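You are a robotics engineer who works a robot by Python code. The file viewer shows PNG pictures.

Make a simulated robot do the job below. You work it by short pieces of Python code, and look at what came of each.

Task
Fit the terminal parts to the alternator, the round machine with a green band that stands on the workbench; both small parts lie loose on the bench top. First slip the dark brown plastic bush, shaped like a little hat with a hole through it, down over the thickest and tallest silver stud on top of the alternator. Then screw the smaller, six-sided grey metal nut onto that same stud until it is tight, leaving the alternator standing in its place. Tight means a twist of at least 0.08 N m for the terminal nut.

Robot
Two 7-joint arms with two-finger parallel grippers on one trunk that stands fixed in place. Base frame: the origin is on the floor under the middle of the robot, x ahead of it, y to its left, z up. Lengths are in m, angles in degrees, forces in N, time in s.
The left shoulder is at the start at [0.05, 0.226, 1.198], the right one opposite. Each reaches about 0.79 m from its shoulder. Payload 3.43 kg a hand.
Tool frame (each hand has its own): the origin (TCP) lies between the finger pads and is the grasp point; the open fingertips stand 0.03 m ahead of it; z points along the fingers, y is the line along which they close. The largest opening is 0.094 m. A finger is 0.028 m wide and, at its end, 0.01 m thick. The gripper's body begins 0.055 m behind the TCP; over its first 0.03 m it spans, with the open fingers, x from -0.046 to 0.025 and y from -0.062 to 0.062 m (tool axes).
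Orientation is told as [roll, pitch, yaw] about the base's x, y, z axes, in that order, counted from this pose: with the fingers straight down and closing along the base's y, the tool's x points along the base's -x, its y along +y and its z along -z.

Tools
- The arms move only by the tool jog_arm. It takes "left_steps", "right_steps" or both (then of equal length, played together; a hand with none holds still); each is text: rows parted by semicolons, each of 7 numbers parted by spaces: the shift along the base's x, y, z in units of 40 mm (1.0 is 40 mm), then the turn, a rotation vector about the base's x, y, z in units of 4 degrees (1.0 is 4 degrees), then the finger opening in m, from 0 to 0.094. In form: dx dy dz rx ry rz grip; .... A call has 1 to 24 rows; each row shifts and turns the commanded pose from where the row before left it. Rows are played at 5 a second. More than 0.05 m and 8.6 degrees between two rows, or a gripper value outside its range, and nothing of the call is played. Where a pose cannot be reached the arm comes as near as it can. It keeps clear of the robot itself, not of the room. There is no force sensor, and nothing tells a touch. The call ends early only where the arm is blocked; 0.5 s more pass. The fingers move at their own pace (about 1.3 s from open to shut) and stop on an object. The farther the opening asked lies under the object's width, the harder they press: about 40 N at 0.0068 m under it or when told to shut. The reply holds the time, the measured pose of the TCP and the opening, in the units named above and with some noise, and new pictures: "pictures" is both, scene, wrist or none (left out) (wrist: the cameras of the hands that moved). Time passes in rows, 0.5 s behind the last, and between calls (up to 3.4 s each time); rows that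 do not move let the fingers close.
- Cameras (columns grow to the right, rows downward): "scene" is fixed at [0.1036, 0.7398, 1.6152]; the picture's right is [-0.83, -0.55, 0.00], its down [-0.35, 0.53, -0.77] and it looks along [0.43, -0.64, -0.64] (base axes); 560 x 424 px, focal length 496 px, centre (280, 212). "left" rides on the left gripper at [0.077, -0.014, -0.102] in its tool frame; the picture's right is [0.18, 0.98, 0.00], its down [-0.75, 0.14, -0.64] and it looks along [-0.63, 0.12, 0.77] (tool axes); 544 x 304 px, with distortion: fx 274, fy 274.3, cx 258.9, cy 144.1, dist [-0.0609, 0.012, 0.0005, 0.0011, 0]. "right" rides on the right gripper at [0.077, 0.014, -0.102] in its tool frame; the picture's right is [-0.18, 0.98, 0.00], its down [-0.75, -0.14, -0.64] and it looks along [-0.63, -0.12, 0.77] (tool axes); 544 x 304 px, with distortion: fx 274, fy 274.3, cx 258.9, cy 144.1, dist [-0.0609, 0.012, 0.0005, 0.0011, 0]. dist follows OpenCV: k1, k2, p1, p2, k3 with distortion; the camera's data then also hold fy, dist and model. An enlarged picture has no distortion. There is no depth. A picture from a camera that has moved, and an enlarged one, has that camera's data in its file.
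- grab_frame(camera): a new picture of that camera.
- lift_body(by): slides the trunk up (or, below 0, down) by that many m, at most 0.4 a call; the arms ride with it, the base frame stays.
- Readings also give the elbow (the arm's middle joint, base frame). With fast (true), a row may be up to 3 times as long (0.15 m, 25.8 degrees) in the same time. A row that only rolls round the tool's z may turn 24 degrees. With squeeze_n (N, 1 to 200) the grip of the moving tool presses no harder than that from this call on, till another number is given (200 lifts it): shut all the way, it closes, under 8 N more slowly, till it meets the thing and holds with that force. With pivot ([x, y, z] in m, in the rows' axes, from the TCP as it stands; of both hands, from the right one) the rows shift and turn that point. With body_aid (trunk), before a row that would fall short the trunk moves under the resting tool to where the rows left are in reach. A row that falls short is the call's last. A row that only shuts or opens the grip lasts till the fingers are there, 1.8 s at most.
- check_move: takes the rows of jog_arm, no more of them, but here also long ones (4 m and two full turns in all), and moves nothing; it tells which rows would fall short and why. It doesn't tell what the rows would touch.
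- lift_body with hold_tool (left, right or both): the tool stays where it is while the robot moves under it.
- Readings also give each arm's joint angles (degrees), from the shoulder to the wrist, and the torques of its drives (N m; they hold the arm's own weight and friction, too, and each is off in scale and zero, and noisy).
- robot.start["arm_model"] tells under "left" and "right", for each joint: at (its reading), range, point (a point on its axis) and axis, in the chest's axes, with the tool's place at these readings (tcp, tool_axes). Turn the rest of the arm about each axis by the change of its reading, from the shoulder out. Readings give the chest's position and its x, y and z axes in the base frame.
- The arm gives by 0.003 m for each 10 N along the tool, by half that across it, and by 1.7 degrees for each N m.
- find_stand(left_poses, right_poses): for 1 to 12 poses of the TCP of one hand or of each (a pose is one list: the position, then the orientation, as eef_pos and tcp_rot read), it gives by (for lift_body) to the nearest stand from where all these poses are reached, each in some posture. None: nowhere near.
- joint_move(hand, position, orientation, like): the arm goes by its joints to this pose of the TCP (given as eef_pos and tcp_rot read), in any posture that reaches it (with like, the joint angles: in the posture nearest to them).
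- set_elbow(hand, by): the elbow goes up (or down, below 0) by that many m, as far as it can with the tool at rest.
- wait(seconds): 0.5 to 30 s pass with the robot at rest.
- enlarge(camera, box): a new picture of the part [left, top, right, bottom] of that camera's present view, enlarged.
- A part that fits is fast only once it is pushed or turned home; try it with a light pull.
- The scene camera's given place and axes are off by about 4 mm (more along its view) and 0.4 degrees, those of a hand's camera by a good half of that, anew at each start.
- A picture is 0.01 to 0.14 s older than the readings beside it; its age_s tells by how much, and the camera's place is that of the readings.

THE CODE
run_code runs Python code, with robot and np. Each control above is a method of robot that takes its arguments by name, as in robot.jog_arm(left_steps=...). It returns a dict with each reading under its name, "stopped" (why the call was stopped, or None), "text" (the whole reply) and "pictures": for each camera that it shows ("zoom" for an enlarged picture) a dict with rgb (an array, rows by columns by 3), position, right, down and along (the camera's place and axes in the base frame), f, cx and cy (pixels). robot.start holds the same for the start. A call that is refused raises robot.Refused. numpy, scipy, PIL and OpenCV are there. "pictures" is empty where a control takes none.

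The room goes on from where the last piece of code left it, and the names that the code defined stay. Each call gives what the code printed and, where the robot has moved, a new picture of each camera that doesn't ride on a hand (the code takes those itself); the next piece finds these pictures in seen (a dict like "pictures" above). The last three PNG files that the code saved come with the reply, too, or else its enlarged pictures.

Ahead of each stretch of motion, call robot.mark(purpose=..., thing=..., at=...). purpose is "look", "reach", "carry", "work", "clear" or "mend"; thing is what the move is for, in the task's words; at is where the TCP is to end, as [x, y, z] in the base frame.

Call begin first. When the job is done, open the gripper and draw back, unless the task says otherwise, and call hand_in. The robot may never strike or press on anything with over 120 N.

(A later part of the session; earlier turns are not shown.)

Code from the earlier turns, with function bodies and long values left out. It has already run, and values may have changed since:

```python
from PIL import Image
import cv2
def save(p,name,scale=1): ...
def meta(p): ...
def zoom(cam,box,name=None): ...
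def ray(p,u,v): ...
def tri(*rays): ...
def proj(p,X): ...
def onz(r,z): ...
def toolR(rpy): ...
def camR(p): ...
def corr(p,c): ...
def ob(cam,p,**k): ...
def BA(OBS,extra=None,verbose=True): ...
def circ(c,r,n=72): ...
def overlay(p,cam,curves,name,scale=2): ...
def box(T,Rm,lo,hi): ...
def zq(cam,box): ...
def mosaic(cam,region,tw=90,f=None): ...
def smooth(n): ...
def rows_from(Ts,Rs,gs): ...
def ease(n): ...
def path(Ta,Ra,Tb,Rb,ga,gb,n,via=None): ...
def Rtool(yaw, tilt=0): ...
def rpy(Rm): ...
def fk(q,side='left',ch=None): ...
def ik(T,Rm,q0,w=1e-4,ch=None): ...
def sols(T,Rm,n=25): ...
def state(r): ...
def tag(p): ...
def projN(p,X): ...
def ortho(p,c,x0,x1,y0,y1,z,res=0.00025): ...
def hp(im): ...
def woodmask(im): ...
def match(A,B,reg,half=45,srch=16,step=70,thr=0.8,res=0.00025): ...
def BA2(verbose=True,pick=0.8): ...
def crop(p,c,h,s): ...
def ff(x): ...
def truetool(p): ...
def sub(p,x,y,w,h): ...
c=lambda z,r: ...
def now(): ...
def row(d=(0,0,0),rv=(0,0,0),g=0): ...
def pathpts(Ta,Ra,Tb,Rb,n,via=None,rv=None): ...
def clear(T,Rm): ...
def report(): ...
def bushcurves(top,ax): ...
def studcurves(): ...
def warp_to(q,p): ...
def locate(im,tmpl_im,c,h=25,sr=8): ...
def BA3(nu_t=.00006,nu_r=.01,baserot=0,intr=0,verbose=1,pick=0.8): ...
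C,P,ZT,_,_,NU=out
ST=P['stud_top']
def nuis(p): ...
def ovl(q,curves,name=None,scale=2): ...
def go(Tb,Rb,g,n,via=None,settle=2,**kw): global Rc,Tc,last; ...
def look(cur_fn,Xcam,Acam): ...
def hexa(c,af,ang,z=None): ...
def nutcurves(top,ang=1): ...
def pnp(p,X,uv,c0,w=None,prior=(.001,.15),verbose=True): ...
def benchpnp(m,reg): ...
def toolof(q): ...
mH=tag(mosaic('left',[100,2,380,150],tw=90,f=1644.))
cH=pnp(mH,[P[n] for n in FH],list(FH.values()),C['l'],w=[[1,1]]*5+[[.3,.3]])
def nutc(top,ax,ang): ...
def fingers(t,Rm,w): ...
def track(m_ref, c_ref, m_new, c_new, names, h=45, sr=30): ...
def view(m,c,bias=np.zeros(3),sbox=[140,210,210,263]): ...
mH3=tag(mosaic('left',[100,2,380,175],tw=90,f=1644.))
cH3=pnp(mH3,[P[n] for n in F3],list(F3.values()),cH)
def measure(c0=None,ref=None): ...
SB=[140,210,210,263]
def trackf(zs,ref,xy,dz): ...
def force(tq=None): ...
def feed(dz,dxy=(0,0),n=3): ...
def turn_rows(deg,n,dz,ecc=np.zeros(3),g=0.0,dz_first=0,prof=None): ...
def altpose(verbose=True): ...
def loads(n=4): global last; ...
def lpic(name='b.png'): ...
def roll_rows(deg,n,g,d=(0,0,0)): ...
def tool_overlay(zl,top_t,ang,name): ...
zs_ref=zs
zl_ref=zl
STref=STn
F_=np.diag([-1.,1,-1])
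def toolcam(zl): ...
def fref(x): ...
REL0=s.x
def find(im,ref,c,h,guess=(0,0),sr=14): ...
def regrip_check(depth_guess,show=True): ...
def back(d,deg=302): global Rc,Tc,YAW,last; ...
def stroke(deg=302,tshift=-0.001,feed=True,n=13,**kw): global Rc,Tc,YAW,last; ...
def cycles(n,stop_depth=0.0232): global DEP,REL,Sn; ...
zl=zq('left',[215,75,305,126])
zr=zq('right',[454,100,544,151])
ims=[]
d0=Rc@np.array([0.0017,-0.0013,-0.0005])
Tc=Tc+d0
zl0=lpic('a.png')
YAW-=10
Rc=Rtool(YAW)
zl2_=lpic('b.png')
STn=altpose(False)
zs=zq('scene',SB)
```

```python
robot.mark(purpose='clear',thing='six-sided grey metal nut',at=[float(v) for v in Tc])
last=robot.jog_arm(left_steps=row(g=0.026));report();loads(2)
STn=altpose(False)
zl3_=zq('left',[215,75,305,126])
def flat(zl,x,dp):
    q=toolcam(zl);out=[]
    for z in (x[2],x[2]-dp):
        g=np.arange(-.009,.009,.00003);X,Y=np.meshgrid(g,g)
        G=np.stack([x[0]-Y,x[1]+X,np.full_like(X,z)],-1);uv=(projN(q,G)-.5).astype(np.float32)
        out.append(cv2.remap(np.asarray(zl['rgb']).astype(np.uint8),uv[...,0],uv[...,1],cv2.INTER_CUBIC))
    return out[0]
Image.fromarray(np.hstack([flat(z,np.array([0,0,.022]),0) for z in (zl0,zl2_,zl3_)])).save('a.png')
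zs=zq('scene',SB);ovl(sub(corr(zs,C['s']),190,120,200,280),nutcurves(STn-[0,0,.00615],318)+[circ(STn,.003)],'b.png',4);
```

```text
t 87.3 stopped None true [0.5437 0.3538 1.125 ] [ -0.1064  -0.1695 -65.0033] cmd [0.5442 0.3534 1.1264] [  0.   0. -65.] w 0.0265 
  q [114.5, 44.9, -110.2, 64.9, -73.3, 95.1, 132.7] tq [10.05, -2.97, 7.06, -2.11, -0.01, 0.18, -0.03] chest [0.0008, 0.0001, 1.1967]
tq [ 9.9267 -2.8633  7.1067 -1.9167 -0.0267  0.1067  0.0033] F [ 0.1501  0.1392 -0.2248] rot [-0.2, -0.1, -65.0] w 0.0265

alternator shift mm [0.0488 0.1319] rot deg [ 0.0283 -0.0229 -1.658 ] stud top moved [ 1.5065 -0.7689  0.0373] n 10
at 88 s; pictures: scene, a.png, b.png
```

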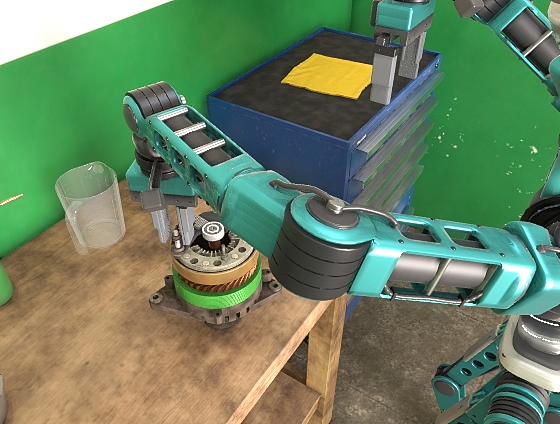

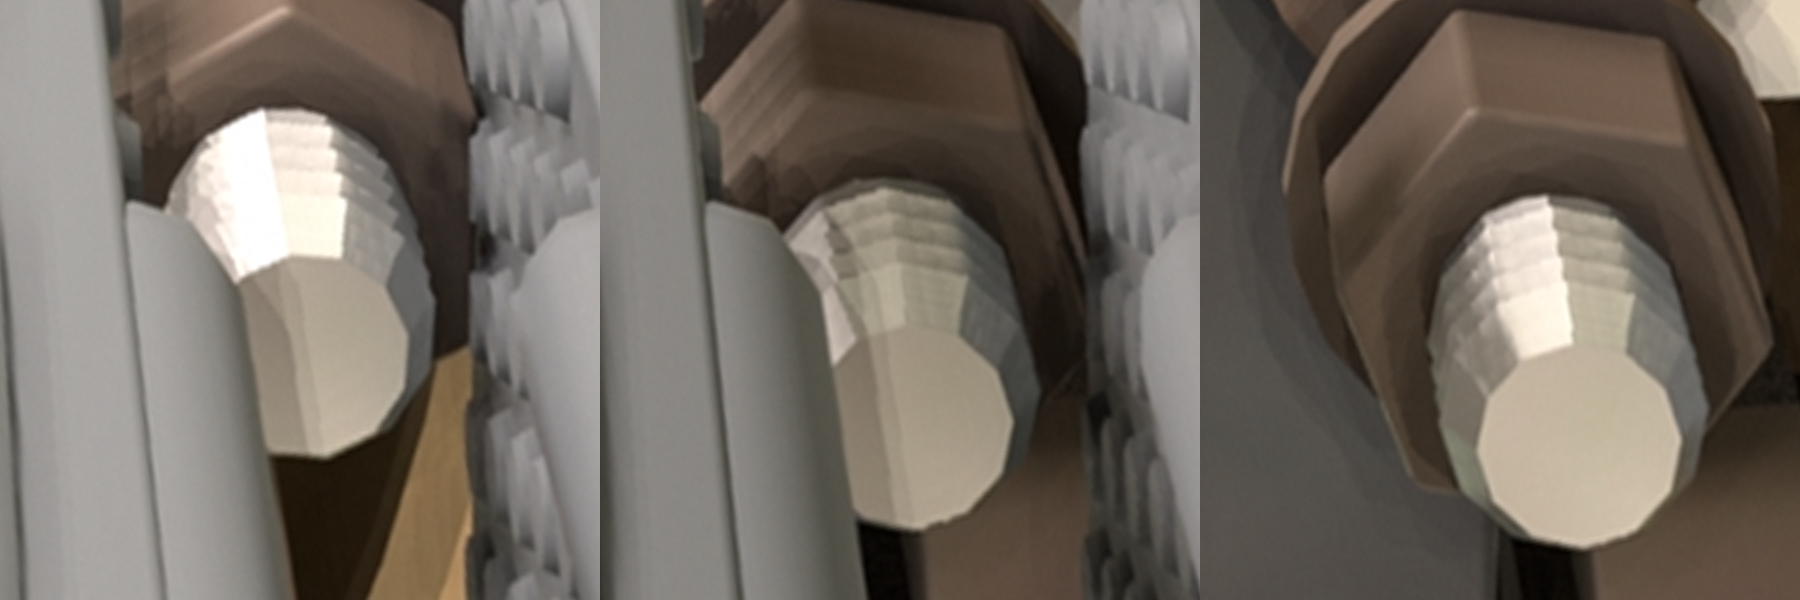

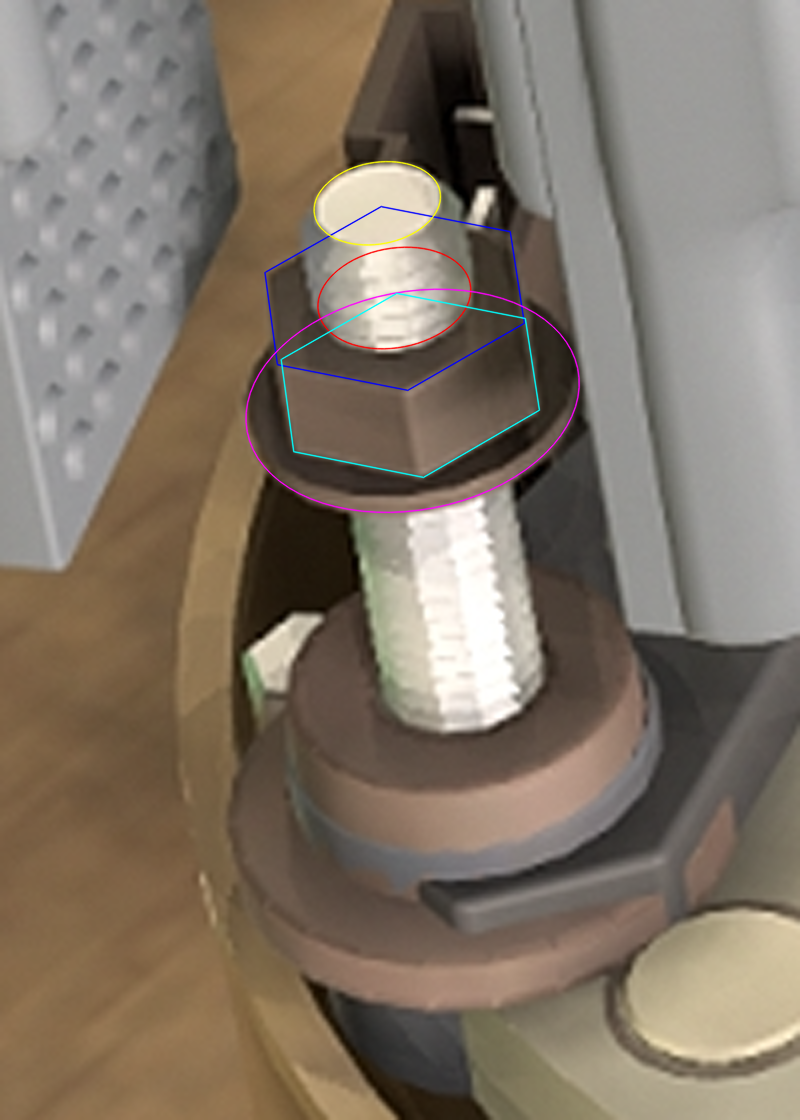

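```python
ims=[]
for m,cc in ((mH,cH),(mH3,cH3)):
    row_=[]
    for z,rs in ((1.0752,(.0042,.0047,.0083)),(1.0678,(.012,.0125))):
        im=ortho(m,cc,ST[0]-.015,ST[0]+.015,ST[1]-.015,ST[1]+.015,z,res=0.00004).copy()
        for r_ in rs: cv2.circle(im,(375*16,375*16),int(r_/.00004*16),(0,255,255),1,cv2.LINE_AA,4)
        row_.append(im[:750,:750])
    ims.append(np.hstack(row_))
Image.fromarray(np.vstack(ims)).save('a.png')
save(robot.grab_frame(camera='left')['pictures']['left'],'b.png',2)
save(robot.grab_frame(camera='right')['pictures']['right'],'c.png',2)
```

```text
at 88 s; pictures: a.png, b.png, c.png
```

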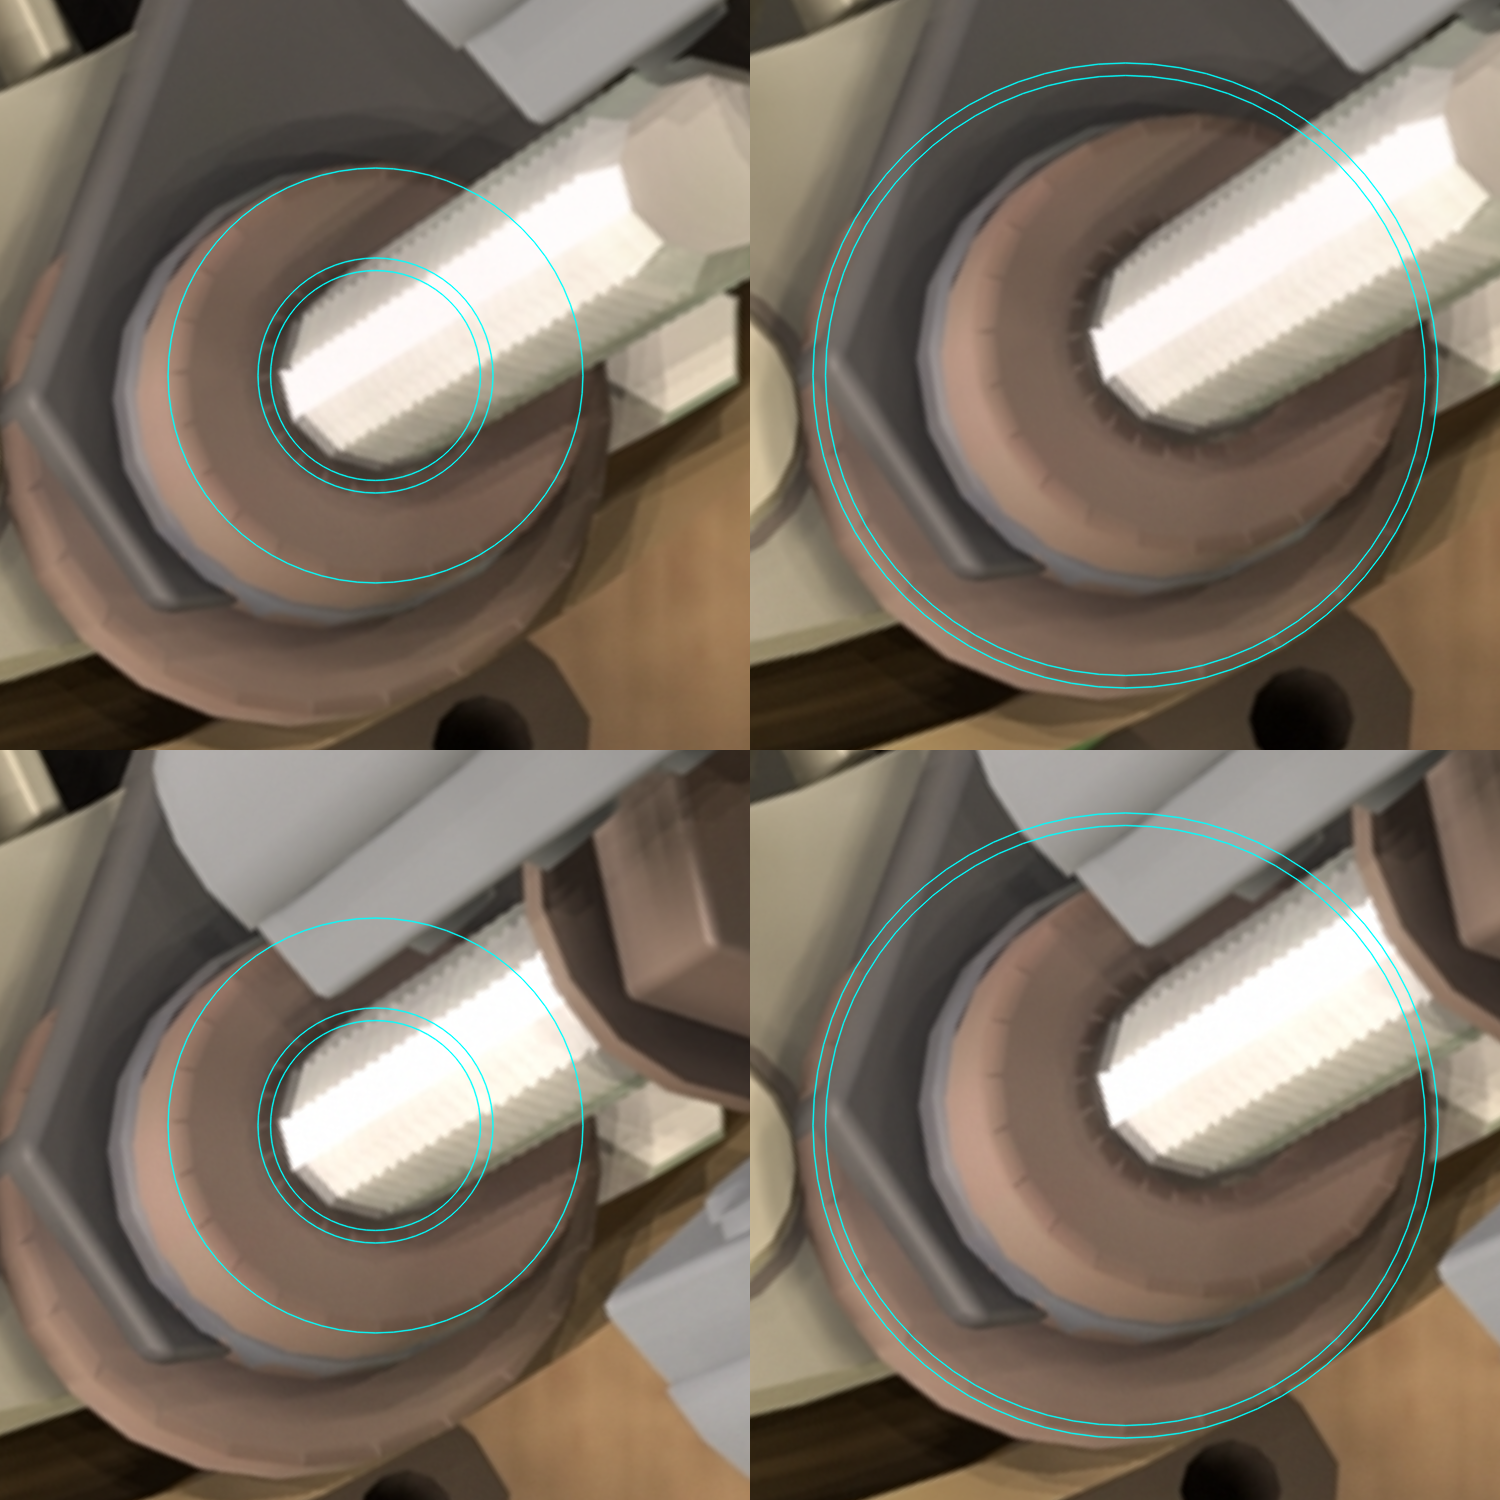

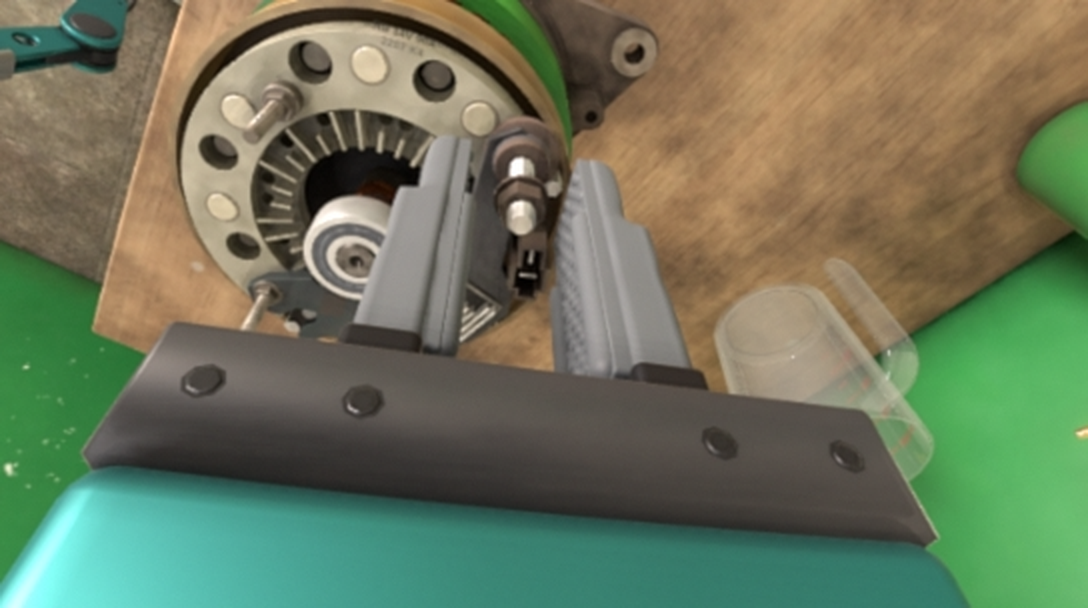

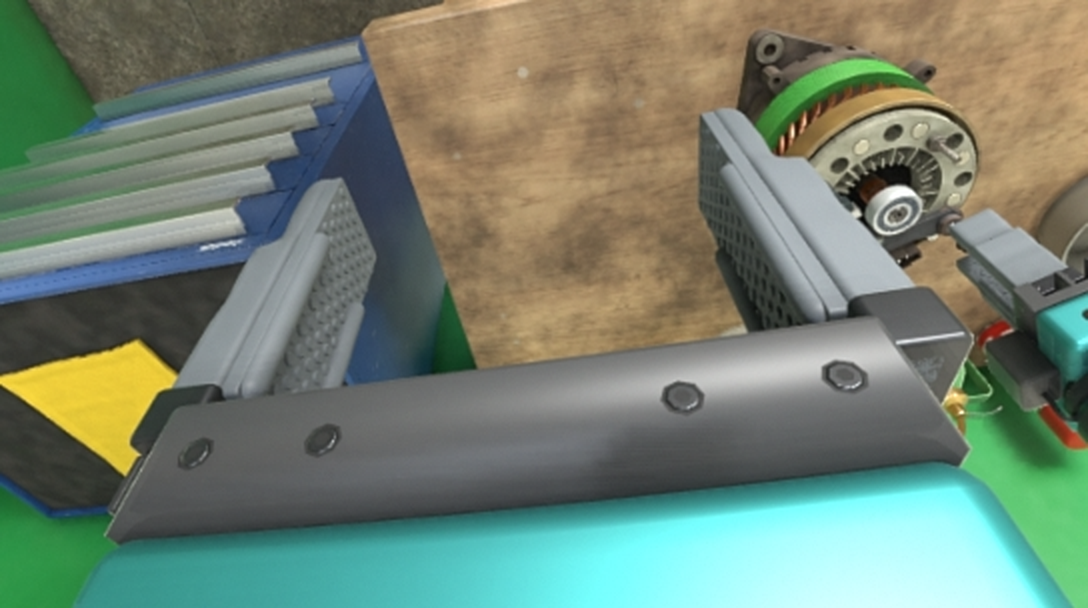

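```python
Te=Tc+np.array([-0.07,0.0,0.11])
Ts,s=pathpts(Tc,Rc,Te,Rc,8,via=[Tc+[0,0,0.06],Tc+[-0.01,0,0.10]])
gs=[0.03 if T_[2]-Tc[2]<0.02 else 0.08 for T_ in Ts]
rows=rows_from(Ts,[Rc]*len(Ts),gs)
for T_,g_ in zip(Ts,gs): print(T_-Tc,g_)
chk=robot.check_move(left_steps=rows)['text'];print(chk);assert 'every row' in chk
robot.mark(purpose='clear',thing='six-sided grey metal nut',at=[float(v) for v in Te])
last=robot.jog_arm(left_steps=rows);Tc=Te;report()
STn=altpose(False)
zs=zq('scene',SB);ovl(sub(corr(zs,C['s']),190,120,200,280),nutcurves(STn-[0,0,.00615],318)+[circ(STn,.003)],'b.png',3)
save(zq('scene',[135,195,315,331]),'a.png',2);save(zq('right',[440,88,530,139]),'c.png',2)
```

```text
[0. 0. 0.] 0.03
[-0.0001 -0.      0.0081] 0.03
[-0.0007  0.      0.0243] 0.08
[-0.0038  0.      0.0485] 0.08
[-0.0114  0.      0.0716] 0.08
[-0.0259  0.      0.091 ] 0.08
[-0.0465  0.      0.1036] 0.08
[-0.062   0.      0.1084] 0.08
[-0.07  0.    0.11] 0.08
every row is in reach
t 90.3 stopped None true [0.4762 0.3548 1.2345] [  0.0223  -0.1858 -64.9591] cmd [0.4742 0.3534 1.2364] [  0.   0. -65.] w 0.0795 
  q [129.4, 50.4, -108.2, 74.1, -69.5, 108.9, 138.2] tq [8.04, -4.51, 7.12, -2.34, 0.04, 0.19, -0.02] chest [-0.0005, -0.0004, 1.1974]

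alternator shift mm [0.0433 0.1284] rot deg [ 0.0302 -0.0172 -1.6579] stud top moved [ 1.5231 -0.78    0.0364] n 10
at 90 s; pictures: scene, b.png, a.png, c.png
```

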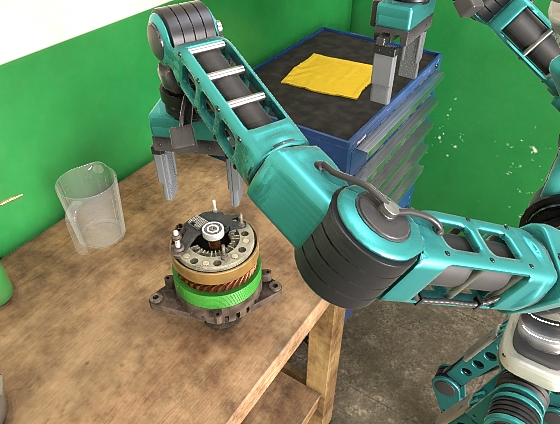

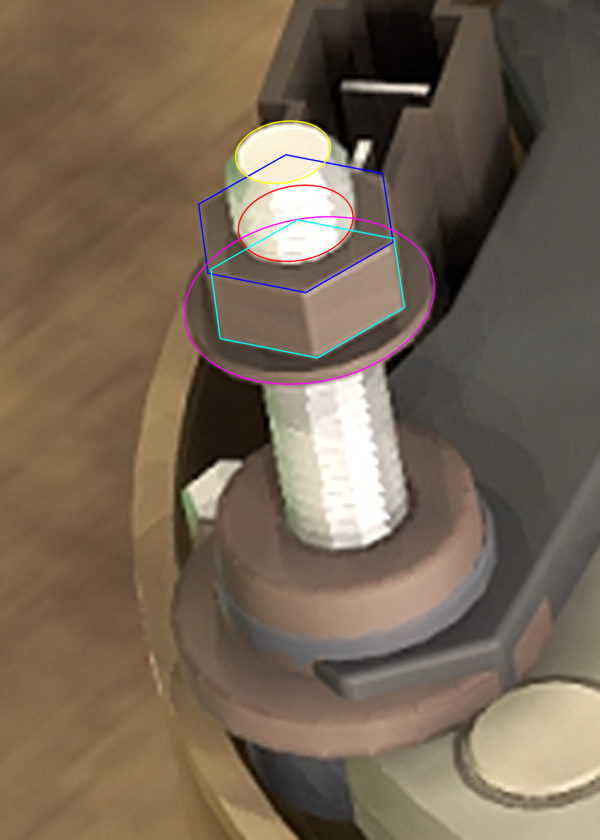

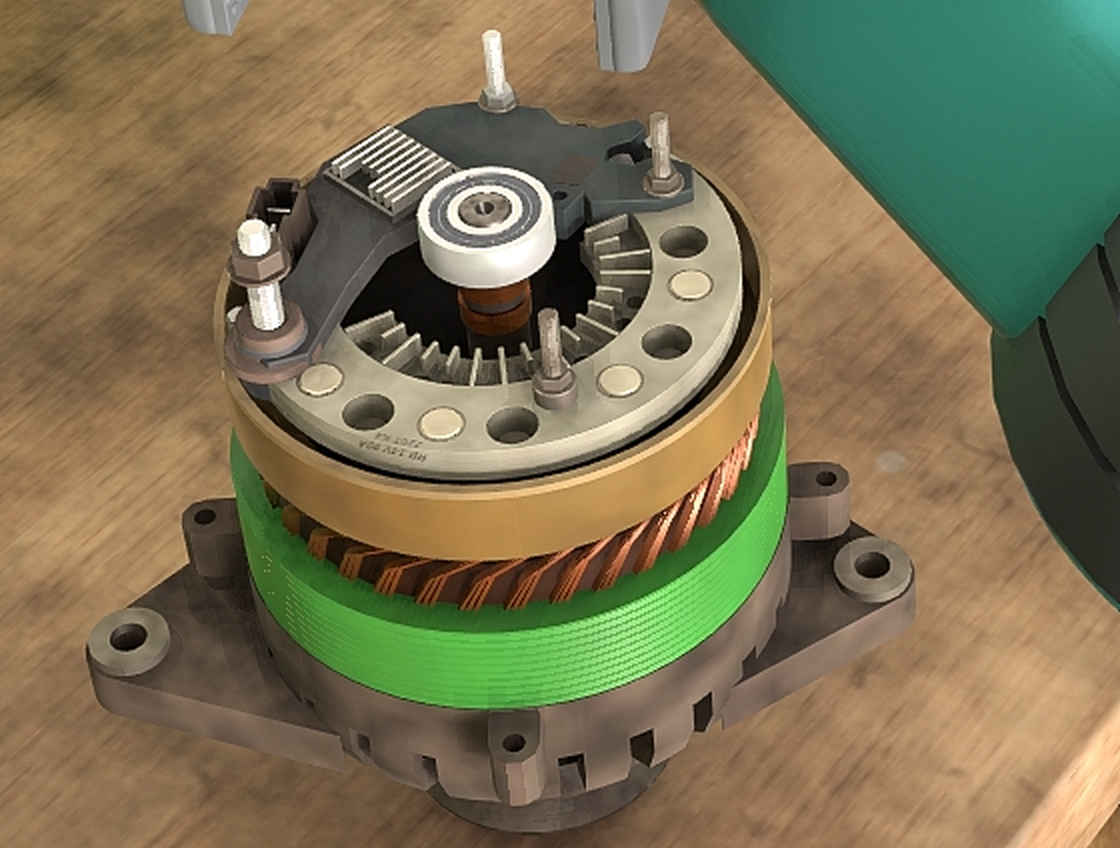

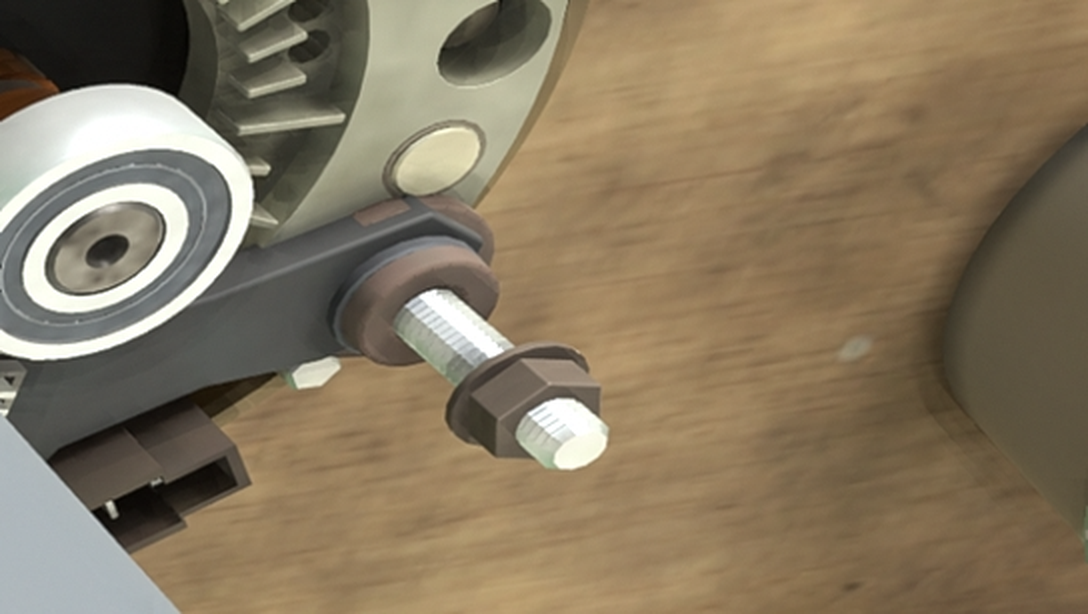

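Request:
hand_in()

```text
Handed in.
```

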